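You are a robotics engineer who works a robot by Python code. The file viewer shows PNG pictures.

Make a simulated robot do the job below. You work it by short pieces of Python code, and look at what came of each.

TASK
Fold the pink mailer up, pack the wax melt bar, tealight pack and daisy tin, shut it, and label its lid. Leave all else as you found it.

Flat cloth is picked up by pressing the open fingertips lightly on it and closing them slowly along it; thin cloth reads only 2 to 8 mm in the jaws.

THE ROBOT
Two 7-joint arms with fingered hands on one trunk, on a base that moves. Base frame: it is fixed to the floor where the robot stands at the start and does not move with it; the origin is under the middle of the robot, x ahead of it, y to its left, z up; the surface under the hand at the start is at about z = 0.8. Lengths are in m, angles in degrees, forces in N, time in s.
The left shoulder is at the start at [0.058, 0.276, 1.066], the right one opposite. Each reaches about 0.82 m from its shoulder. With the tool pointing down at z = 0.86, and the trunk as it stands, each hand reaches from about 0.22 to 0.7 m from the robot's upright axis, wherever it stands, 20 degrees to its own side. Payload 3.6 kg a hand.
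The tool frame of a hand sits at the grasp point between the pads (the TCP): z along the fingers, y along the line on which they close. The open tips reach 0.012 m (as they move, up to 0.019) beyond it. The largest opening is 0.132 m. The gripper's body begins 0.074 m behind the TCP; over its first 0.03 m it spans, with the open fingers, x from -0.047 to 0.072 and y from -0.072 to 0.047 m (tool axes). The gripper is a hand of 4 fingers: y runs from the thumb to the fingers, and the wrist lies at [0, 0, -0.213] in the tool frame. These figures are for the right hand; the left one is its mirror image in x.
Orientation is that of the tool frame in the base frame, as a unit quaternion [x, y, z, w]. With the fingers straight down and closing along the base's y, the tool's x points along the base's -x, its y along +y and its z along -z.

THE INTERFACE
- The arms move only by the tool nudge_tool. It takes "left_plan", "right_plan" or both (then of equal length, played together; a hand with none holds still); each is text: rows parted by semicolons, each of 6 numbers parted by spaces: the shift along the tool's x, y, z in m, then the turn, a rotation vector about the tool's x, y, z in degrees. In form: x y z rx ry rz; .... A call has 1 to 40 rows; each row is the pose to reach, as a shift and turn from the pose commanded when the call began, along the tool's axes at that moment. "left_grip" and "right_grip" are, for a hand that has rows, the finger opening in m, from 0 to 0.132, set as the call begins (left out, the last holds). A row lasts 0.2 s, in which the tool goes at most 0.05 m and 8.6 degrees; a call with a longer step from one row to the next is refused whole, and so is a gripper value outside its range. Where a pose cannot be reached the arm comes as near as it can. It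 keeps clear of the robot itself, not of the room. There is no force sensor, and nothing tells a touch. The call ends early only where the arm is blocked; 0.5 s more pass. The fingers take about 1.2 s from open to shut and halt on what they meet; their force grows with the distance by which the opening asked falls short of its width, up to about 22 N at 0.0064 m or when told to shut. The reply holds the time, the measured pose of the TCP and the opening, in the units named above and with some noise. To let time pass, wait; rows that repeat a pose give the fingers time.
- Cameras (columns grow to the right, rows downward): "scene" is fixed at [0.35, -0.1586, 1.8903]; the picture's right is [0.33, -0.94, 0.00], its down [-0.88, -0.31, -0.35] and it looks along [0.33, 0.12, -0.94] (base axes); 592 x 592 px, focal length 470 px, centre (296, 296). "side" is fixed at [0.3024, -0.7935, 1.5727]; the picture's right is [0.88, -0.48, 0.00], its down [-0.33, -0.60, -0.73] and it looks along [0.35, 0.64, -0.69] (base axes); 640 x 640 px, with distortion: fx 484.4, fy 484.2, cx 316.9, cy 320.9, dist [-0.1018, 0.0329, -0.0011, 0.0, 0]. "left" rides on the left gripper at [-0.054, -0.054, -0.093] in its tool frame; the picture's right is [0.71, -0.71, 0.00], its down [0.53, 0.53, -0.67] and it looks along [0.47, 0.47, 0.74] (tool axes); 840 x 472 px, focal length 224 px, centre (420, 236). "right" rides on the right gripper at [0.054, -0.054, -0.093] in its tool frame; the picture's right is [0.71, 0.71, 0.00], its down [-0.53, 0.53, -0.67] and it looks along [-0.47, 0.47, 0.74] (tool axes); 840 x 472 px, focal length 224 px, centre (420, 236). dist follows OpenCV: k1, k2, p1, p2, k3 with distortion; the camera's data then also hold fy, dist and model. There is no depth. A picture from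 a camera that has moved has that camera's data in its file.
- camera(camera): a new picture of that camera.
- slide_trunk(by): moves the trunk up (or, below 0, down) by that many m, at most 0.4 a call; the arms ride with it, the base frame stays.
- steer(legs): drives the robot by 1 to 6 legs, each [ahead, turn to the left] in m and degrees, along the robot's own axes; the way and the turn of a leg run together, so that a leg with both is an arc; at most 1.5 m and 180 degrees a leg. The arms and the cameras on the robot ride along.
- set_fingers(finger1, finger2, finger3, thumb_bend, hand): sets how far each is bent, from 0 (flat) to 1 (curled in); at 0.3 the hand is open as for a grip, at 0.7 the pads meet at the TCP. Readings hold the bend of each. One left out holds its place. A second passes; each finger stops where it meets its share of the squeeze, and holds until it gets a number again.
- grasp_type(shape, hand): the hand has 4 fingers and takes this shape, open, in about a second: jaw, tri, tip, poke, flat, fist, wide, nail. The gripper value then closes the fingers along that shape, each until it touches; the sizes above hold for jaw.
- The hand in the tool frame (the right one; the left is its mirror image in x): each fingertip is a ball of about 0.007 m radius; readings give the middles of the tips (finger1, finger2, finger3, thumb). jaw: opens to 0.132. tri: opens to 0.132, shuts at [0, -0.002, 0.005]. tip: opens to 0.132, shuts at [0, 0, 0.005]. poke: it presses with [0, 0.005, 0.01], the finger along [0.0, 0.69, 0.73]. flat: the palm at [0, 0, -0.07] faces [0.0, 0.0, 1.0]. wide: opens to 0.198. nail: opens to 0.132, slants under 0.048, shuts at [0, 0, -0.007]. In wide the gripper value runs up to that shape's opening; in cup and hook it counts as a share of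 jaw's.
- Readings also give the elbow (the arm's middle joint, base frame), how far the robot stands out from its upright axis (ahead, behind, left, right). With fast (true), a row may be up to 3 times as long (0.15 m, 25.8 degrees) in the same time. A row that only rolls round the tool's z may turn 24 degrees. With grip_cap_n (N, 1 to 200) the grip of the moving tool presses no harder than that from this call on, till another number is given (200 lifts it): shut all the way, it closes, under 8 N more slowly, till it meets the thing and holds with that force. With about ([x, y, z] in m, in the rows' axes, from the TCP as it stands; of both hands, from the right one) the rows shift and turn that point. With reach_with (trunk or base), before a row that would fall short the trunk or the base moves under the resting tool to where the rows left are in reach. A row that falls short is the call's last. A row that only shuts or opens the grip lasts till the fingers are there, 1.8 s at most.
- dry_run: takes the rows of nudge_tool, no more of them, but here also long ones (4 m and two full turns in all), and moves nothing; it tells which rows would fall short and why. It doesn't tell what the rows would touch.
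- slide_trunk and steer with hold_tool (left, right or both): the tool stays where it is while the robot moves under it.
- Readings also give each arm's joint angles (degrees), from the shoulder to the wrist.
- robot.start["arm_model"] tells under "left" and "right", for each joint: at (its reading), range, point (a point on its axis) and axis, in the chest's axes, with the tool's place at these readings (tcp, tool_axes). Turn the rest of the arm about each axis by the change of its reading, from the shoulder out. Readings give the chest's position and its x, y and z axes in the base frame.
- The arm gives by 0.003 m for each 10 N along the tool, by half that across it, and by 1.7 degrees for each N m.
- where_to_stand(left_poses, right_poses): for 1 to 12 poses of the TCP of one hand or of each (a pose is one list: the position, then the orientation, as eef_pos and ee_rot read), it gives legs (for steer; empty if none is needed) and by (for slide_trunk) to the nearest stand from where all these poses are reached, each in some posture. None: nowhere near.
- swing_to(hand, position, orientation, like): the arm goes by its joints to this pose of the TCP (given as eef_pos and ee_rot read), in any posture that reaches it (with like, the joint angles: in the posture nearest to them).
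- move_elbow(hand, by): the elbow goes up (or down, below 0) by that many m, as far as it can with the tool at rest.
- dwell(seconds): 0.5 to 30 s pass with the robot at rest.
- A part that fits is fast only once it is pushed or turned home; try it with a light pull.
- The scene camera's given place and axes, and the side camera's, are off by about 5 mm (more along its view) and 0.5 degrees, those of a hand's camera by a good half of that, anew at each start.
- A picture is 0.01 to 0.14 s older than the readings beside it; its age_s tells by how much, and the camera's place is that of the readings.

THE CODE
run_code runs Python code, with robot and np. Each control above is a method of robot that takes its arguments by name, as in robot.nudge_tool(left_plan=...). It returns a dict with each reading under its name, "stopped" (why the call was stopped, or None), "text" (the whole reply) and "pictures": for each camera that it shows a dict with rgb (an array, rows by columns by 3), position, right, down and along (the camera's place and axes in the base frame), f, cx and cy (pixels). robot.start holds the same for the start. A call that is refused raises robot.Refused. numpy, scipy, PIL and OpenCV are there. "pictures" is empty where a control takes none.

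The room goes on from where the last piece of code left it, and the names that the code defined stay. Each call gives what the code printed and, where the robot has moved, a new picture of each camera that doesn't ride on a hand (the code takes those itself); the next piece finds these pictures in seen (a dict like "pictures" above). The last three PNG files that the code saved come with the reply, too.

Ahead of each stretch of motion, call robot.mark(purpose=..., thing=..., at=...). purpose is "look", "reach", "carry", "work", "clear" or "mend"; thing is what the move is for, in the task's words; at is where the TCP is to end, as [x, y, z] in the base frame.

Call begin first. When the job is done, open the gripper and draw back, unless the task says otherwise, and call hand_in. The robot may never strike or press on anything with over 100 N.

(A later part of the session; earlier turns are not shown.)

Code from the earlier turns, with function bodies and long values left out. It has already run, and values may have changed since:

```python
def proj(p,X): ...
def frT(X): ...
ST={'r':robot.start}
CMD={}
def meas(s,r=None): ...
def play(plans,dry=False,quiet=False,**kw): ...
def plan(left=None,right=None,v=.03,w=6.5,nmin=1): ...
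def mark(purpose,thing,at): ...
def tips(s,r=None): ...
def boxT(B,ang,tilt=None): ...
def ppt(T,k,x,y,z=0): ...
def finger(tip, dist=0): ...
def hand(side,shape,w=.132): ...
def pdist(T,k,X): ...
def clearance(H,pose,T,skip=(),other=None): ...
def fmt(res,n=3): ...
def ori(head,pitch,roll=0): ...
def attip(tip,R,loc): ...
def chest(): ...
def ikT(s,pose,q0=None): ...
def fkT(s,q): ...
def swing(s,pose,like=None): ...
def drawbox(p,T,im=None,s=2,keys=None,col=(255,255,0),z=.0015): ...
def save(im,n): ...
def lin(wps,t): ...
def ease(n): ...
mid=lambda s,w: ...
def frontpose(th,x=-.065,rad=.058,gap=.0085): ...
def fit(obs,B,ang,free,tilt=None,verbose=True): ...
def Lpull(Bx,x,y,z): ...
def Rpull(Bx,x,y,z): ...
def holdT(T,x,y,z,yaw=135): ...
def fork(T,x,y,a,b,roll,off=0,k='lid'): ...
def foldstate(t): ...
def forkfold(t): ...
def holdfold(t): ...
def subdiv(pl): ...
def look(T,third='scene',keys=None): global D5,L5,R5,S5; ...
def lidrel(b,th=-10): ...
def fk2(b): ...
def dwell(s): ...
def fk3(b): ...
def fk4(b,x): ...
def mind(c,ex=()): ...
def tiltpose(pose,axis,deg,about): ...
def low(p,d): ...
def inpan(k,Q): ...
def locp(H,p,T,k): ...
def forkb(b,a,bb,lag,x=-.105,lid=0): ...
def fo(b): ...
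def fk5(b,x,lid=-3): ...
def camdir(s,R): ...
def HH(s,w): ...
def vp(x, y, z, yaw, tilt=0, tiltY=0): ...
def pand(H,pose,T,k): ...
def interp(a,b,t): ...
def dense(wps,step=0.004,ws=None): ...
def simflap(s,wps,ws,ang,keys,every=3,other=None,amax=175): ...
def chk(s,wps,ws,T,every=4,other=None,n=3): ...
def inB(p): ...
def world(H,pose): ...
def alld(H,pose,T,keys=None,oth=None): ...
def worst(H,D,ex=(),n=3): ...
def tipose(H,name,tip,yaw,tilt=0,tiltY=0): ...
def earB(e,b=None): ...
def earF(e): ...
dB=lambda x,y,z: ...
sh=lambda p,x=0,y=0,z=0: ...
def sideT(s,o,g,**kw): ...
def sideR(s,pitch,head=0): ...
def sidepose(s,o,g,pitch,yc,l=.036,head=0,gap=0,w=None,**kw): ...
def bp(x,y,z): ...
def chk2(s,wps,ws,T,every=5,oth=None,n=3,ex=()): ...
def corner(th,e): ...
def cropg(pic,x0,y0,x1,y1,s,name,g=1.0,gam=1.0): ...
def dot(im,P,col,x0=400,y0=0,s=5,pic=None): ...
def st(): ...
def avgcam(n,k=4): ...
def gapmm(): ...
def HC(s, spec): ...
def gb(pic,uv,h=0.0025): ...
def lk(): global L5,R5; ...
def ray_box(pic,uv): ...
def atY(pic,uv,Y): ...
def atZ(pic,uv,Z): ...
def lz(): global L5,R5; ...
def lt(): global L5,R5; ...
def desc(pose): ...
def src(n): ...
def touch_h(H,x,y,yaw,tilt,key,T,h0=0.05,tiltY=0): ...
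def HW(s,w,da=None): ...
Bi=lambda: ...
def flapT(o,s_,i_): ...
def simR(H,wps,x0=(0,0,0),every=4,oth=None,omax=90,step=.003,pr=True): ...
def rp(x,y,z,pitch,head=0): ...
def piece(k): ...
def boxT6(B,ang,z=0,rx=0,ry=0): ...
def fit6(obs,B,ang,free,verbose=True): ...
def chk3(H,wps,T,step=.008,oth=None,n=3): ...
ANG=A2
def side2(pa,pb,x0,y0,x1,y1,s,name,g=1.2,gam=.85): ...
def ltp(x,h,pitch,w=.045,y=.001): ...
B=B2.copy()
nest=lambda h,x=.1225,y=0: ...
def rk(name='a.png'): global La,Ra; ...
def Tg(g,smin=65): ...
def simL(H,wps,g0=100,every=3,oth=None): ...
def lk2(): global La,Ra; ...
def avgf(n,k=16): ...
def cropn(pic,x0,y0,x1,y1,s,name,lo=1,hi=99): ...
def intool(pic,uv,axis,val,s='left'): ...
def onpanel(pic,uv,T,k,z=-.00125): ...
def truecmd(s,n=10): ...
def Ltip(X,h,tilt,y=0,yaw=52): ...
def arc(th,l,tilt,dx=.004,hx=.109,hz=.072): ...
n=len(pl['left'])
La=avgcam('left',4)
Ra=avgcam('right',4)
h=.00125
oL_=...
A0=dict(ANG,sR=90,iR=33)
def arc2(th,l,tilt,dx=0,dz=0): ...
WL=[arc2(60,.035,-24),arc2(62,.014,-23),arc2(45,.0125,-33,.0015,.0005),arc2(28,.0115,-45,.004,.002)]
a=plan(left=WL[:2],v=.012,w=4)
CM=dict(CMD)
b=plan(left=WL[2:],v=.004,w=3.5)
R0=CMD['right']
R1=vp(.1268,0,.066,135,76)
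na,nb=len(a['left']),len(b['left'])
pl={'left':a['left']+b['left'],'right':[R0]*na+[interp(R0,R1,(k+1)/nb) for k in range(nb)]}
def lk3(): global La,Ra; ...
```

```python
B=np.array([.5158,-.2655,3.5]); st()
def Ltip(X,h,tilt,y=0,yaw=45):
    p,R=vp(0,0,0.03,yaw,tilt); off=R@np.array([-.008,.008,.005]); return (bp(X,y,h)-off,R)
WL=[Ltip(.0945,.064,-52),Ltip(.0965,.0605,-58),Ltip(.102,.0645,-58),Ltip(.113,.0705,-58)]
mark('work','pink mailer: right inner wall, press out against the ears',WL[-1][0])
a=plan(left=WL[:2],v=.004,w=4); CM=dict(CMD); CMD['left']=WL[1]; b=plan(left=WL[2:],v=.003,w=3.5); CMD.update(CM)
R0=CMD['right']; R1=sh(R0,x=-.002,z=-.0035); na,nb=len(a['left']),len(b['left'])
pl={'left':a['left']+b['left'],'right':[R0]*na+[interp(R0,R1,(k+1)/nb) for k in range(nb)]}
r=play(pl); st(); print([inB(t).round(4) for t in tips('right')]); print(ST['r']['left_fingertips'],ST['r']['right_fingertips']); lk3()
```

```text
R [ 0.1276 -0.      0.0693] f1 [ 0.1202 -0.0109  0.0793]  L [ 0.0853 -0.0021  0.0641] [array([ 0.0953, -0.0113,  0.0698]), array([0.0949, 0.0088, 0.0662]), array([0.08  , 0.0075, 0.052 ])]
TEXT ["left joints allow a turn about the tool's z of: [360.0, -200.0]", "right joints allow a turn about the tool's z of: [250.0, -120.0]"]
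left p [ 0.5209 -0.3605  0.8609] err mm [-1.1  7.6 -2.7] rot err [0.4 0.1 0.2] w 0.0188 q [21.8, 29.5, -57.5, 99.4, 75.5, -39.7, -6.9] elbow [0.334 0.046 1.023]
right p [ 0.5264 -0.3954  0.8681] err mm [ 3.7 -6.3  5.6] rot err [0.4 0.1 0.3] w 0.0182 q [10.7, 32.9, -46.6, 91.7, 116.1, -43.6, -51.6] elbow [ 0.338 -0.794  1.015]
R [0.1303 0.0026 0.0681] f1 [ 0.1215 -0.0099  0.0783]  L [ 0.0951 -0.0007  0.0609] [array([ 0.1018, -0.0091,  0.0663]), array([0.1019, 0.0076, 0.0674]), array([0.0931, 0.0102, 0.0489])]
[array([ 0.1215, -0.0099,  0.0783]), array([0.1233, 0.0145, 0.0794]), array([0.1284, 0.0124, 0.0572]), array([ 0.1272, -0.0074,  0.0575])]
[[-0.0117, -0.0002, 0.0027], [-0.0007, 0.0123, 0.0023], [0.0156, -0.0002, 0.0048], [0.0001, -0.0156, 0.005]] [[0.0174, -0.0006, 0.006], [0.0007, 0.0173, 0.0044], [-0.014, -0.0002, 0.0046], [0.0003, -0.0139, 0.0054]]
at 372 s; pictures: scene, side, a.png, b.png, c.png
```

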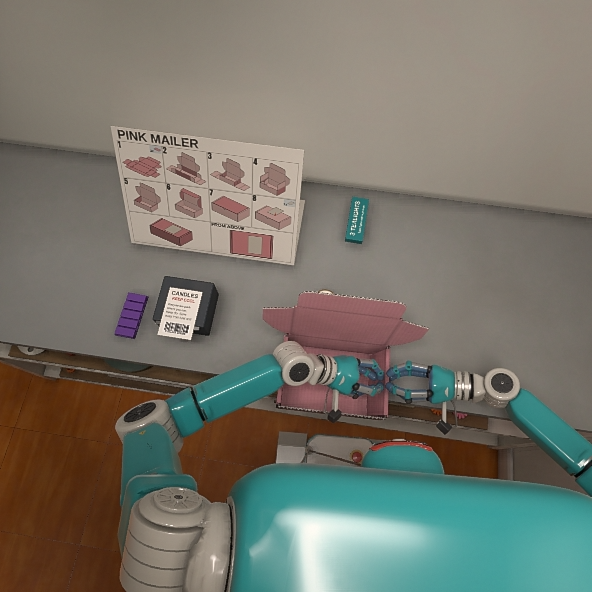

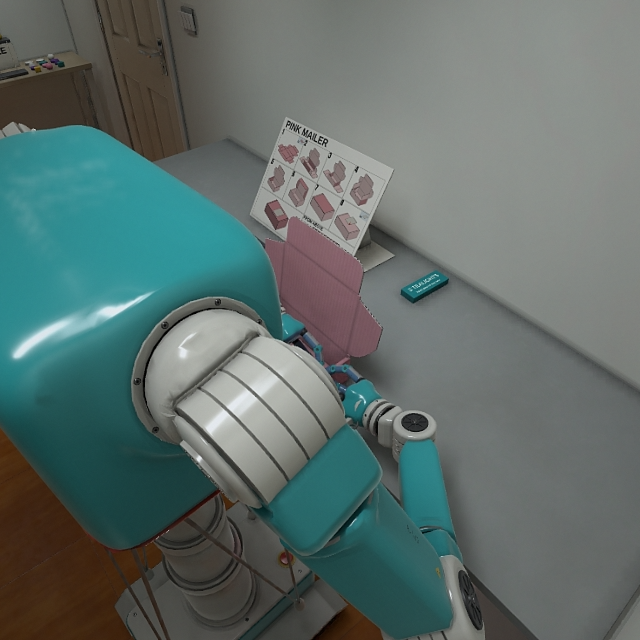

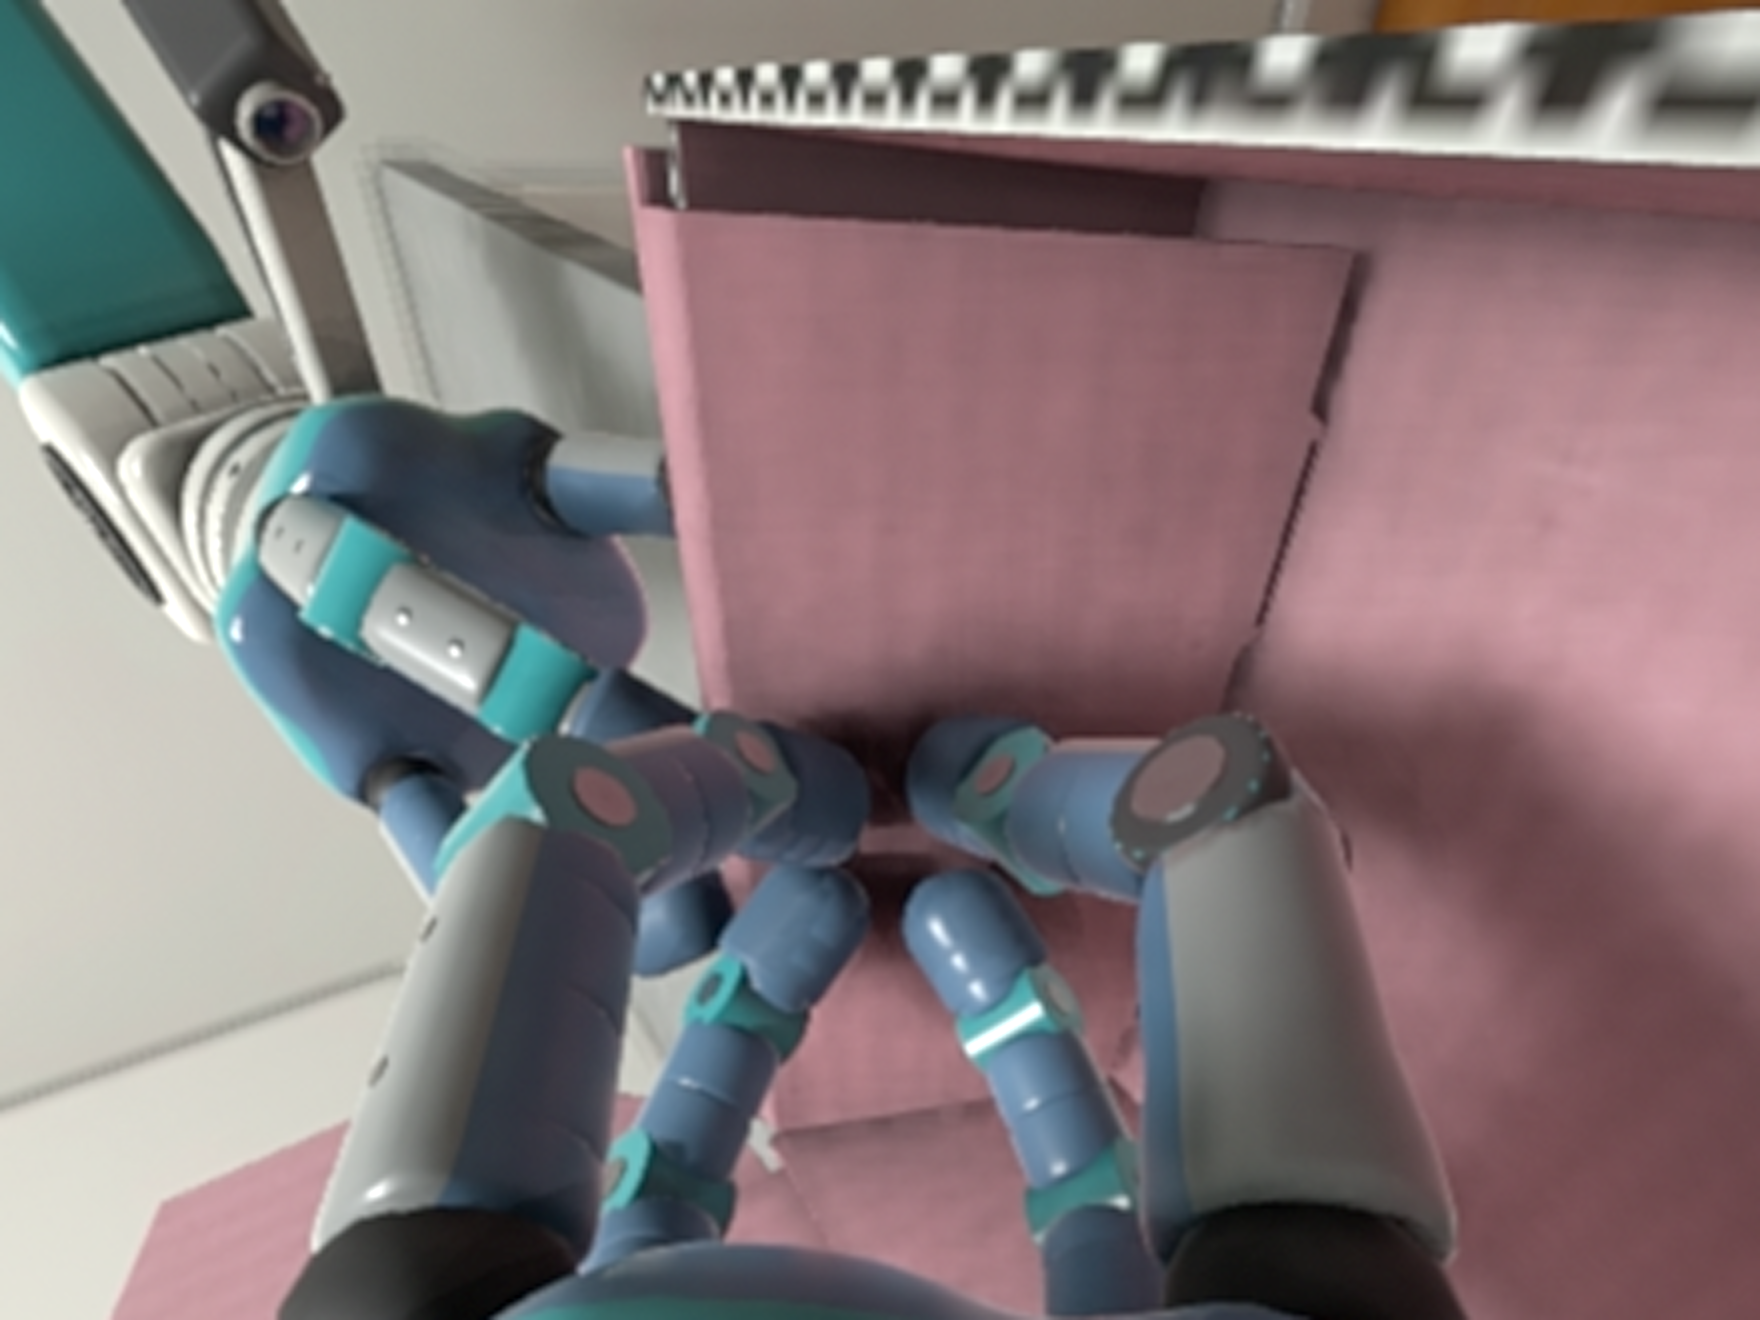

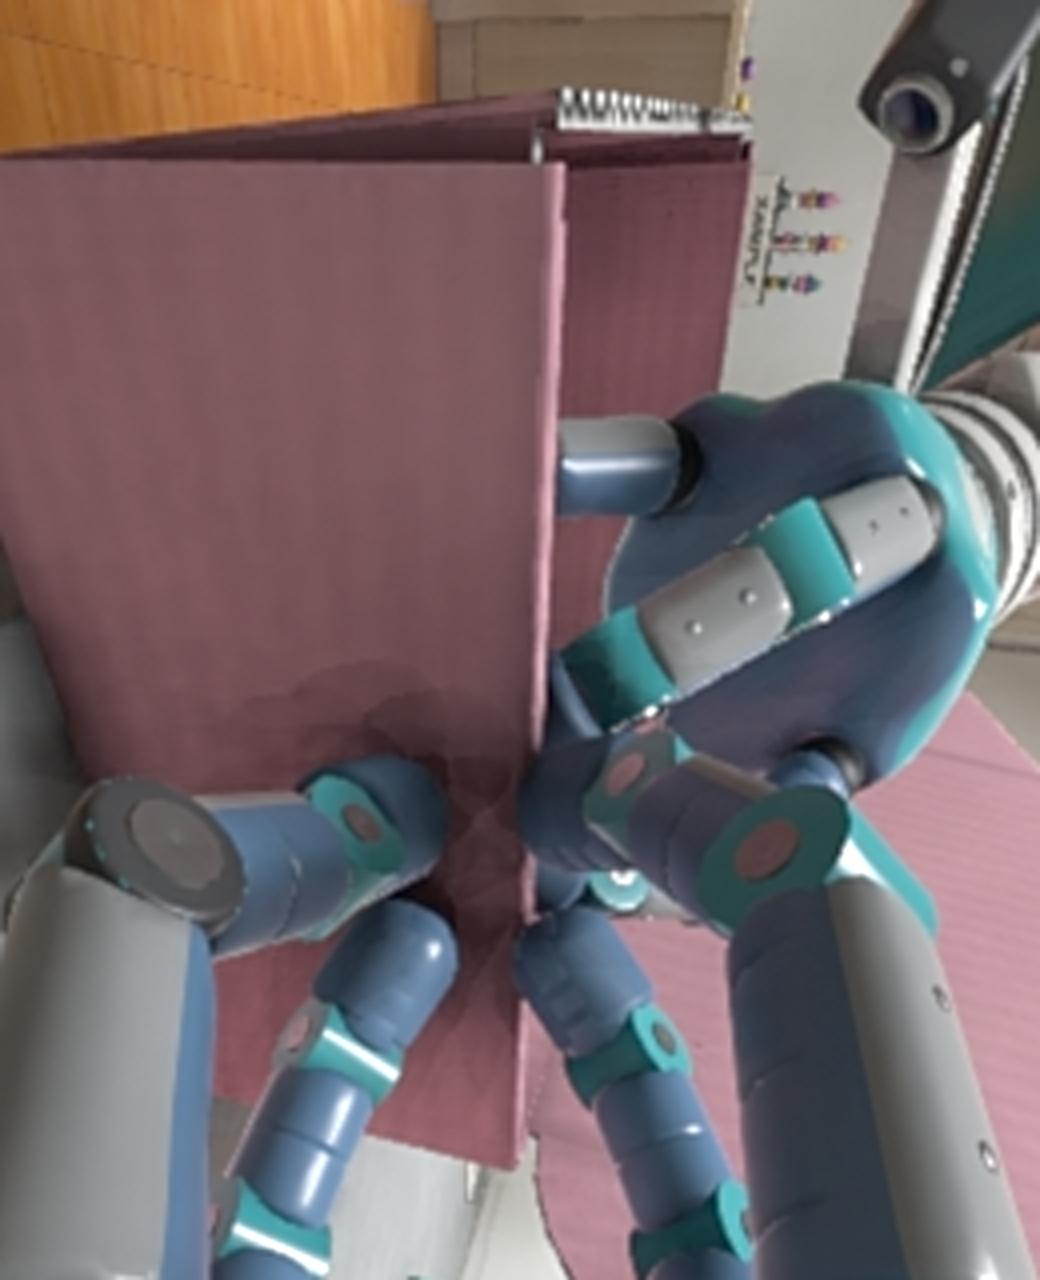

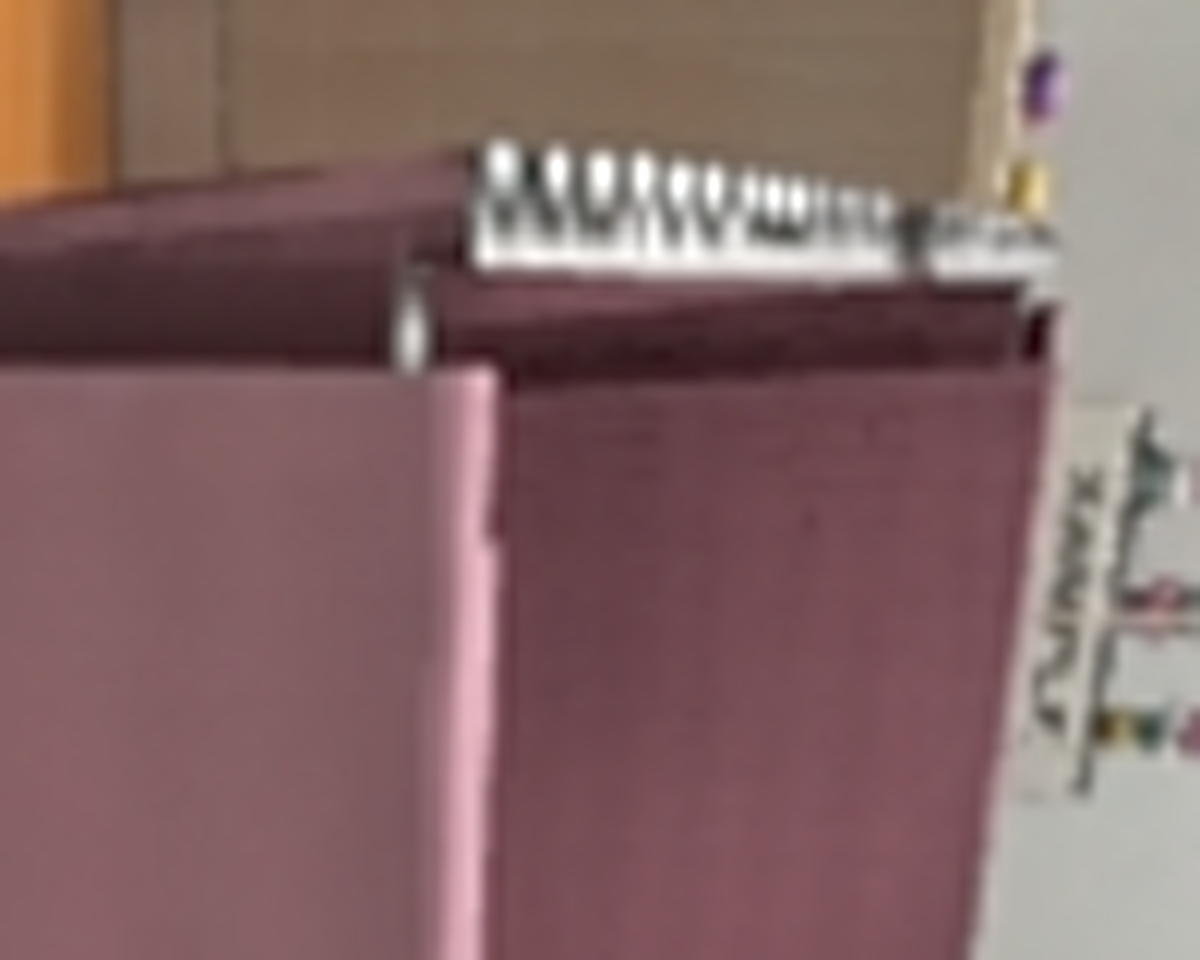

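```python
def Rtip(X,h,tilt,y=0):
    p,R=vp(0,0,0.03,135,tilt); off=R@np.array([.008,.008,.005]); return (bp(X,y,h)-off,R)
print(inB(CMD['right'][0]+CMD['right'][1]@np.array([.008,.008,.005])))
WL=[Ltip(.096,.064,-57),Ltip(.0895,.046,-50),Ltip(.0835,.027,-42),Ltip(.0895,.029,-42)]
mark('mend','pink mailer: right inner wall, take it low again',WL[-1][0])
R0=CMD['right']; R1=sh(R0,x=.003,z=.005)
a=plan(left=WL[:1],right=[R1],v=.006,w=4,nmin=3); CM=dict(CMD); CMD['left']=WL[0]; CMD['right']=R1
b=plan(left=WL[1:3],v=.009,w=4); CMD['left']=WL[2]
c=plan(left=WL[3:],v=.003); CMD['left']=WL[3]
WR=[Rtip(.1235,.0745,74),Rtip(.1238,.068,71),Rtip(.1235,.059,68)]
d=plan(right=WR,v=.005,w=3); CMD.update(CM)
pl={'left':a['left']+b['left']+c['left']+[WL[3]]*len(d['right']),'right':a['right']+[R1]*(len(b['left'])+len(c['left']))+d['right']}
print(len(pl['left']),worst(HW('right',.018),alld(HW('right',.018),WR[-1],boxT(B,ANG),keys=['f','b','wR'])))
r=play(pl); st(); print([inB(t).round(4) for t in tips('right')]); print(ST['r']['left_fingertips'],ST['r']['right_fingertips']); lk3()
```

```text
[ 0.1162 -0.0005  0.0723]
16 [(27, 'f3p', 'table'), (45, 'f2p', 'wR'), (52, 'f1m', 'f')]
TEXT ["left joints allow a turn about the tool's z of: [360.0, -200.0]", "right joints allow a turn about the tool's z of: [250.0, -130.0]"]
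left p [ 0.5186 -0.3411  0.8239] err mm [-1.9  2.  -1.2] rot err [-0.  -0.1  0.2] w 0.0188 q [25.6, 28.8, -61.8, 99.3, 58.4, -48.4, 9.7] elbow [0.357 0.041 1.035]
right p [ 0.5286 -0.3979  0.8655] err mm [ 4.8 -0.3 15.1] rot err [ 2.2 -0.  -0. ] w 0.0182 q [14.7, 36.0, -50.7, 94.6, 109.7, -40.3, -42.7] elbow [ 0.358 -0.805  1.03 ]
R [0.1329 0.0047 0.0655] f1 [ 0.1212 -0.0089  0.0763]  L [ 0.0757 -0.0018  0.0239] [array([ 0.0861, -0.011 ,  0.0268]), array([0.0859, 0.0081, 0.0267]), array([0.0705, 0.0091, 0.0129])]
[array([ 0.1212, -0.0089,  0.0763]), array([0.1213, 0.0192, 0.0757]), array([0.1314, 0.0158, 0.053 ]), array([ 0.131 , -0.0065,  0.0531])]
[[-0.0134, 0.0003, 0.0048], [0.0003, 0.0137, 0.0048], [0.0156, -0.0002, 0.0048], [0.0001, -0.0156, 0.005]] [[0.0196, 0.0004, 0.0074], [-0.0007, 0.0198, 0.0075], [-0.0158, -0.0002, 0.0057], [0.0002, -0.0158, 0.006]]
at 375 s; pictures: scene, side, a.png, b.png, c.png
```

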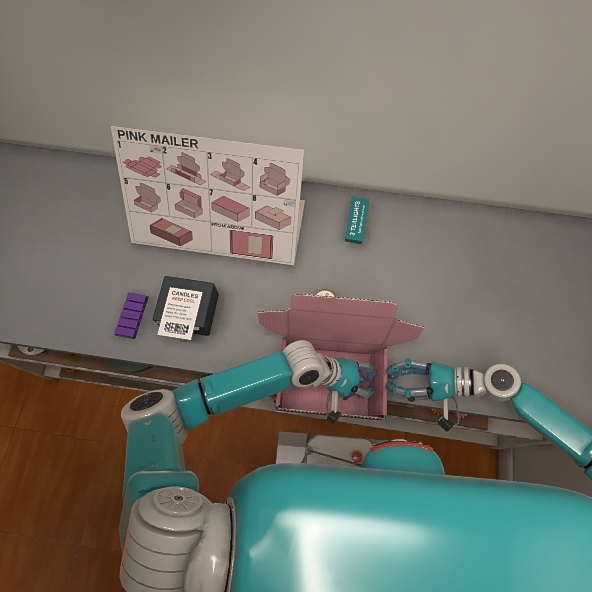

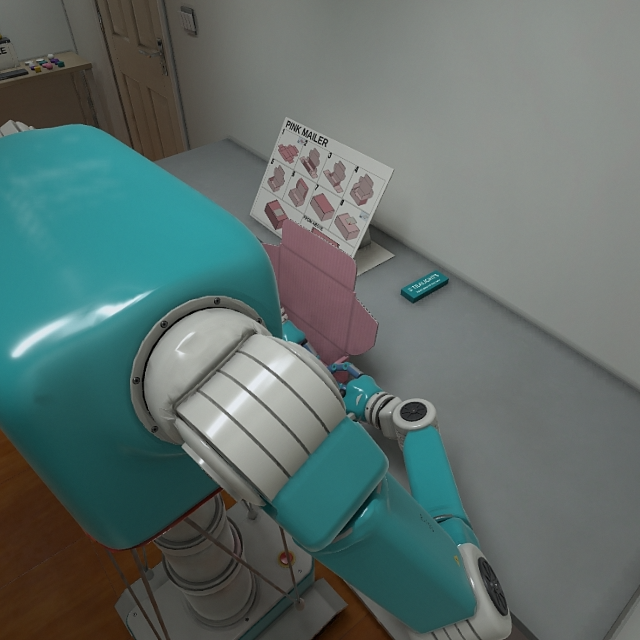

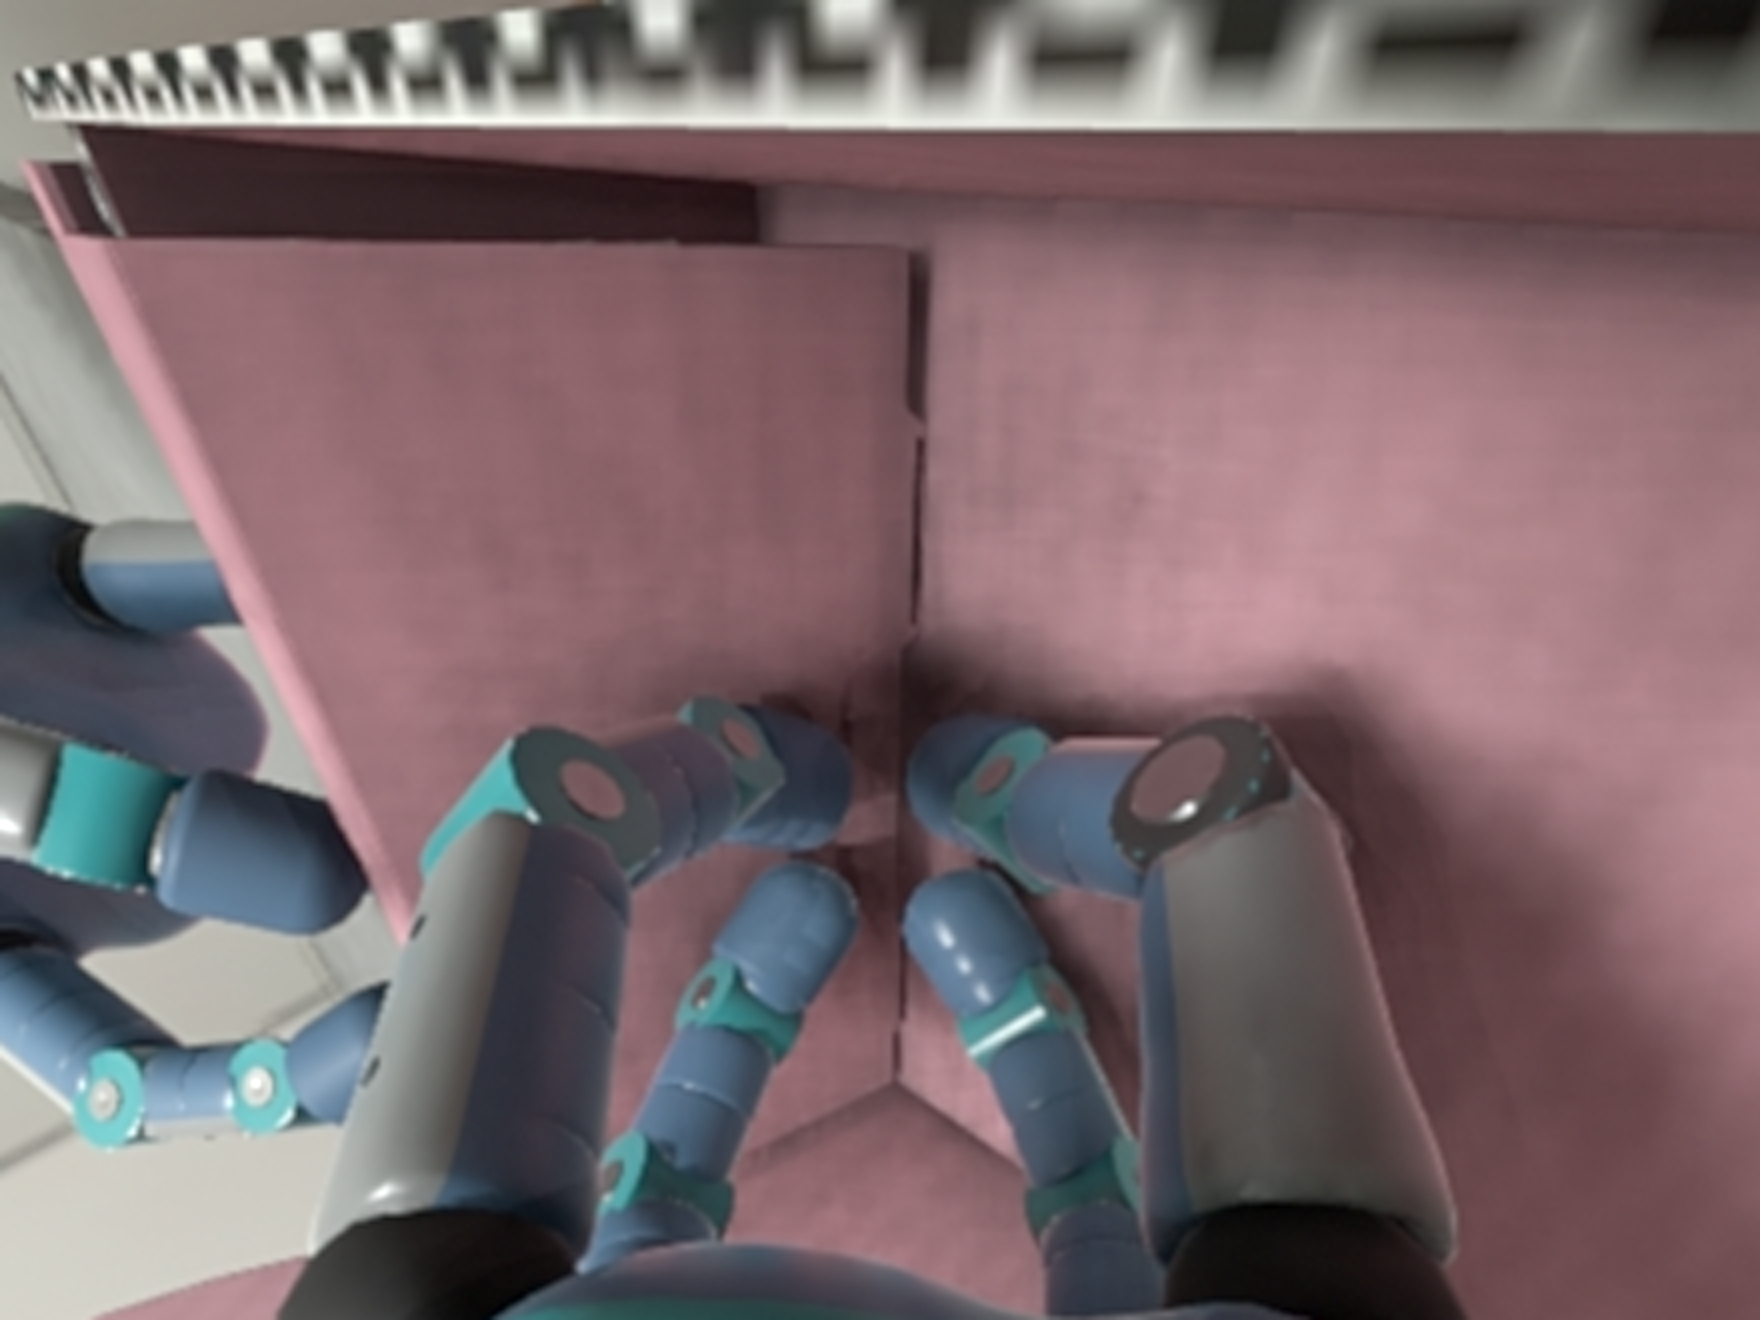

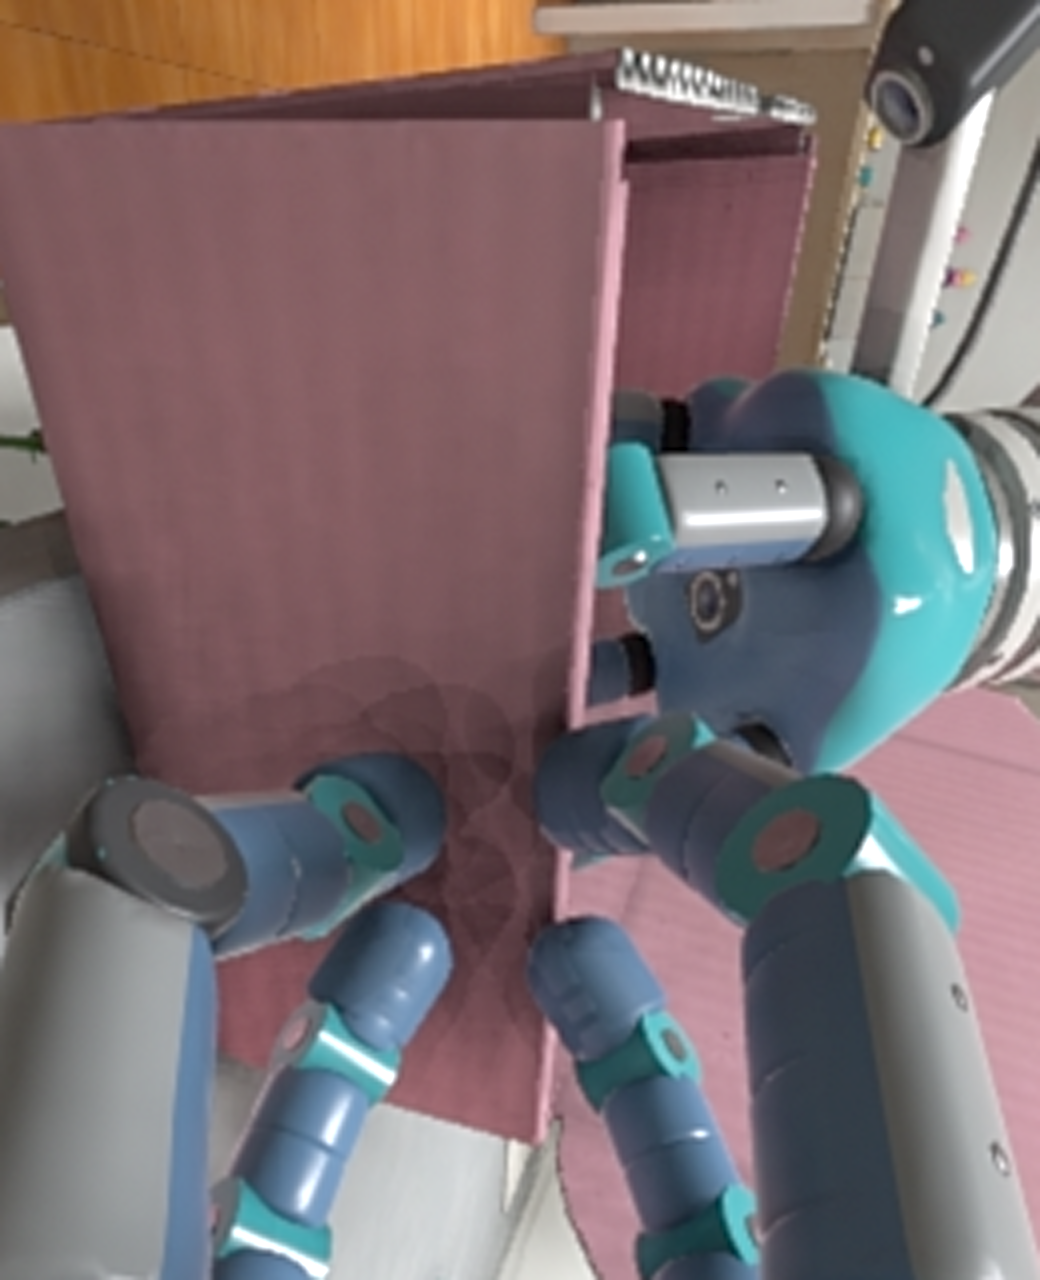

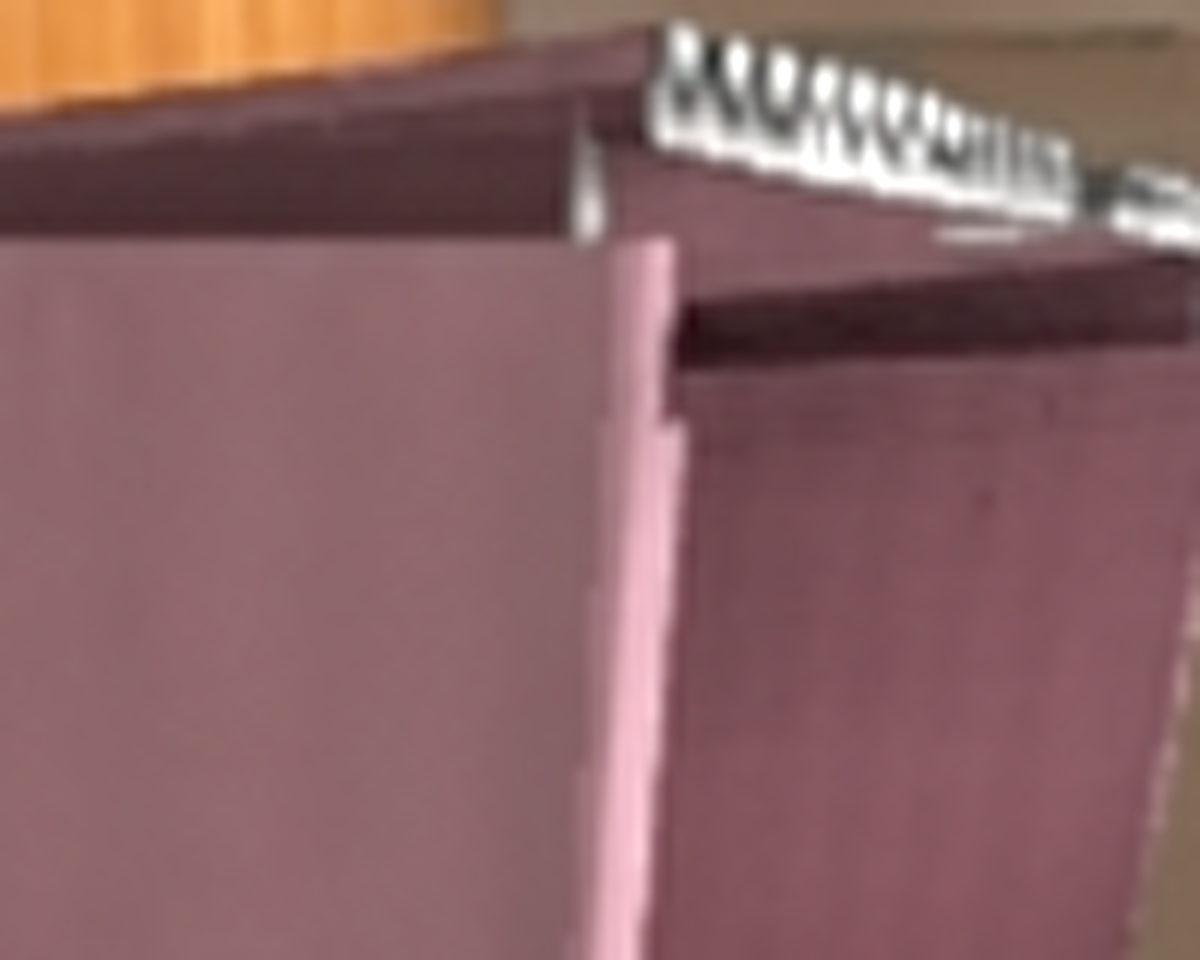

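```python
WR=[Rtip(.1245,.071,68),Rtip(.1265,.0765,68),Rtip(.1295,.074,68),Rtip(.130,.066,68),Rtip(.1285,.060,68),Rtip(.1245,.059,68)]
mark('mend','pink mailer: ease off the top and back the outer right wall',WR[-1][0])
L1=Ltip(.0868,.028,-42)
pl={'right':WR+[WR[-1]],'left':[CMD['left'],interp(CMD['left'],L1,.5),L1,L1,L1,L1,L1]}
r=play(pl); st(); print([inB(t).round(4) for t in tips('right')]); print(ST['r']['left_fingertips'],ST['r']['right_fingertips']); lk3()
```

```text
TEXT ["left joints allow a turn about the tool's z of: [360.0, -200.0]", "right joints allow a turn about the tool's z of: [250.0, -130.0]"]
right p [ 0.527  -0.397   0.8687] err mm [ 3.   1.6 18.3] rot err [ 2.5 -0.3 -0. ] w 0.0183 q [15.1, 36.4, -51.6, 95.2, 110.2, -39.4, -42.8] elbow [ 0.361 -0.806  1.032]
left p [ 0.5171 -0.3404  0.8247] err mm [-3.3 -0.   0.6] rot err [-0.1  0.   0.1] w 0.0189 q [25.5, 29.1, -61.8, 99.5, 58.6, -48.4, 9.6] elbow [0.359 0.042 1.031]
R [0.1319 0.0031 0.0687] f1 [ 0.1231 -0.0087  0.0773]  L [ 0.0749 -0.0033  0.0247] [array([ 0.0872, -0.0142,  0.0279]), array([0.0862, 0.0086, 0.0286]), array([0.0698, 0.0076, 0.0136])]
[array([ 0.1231, -0.0087,  0.0773]), array([0.1233, 0.0156, 0.078 ]), array([0.131 , 0.0151, 0.0562]), array([ 0.1299, -0.0081,  0.0562])]
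[[-0.0157, 0.0002, 0.0059], [0.0006, 0.0161, 0.0047], [0.0156, -0.0002, 0.0048], [0.0001, -0.0156, 0.005]] [[0.0162, -0.0005, 0.0054], [-0.0007, 0.0171, 0.0051], [-0.0166, 0.0002, 0.0051], [0.0002, -0.0158, 0.006]]
at 377 s; pictures: scene, side, a.png, b.png, c.png
```

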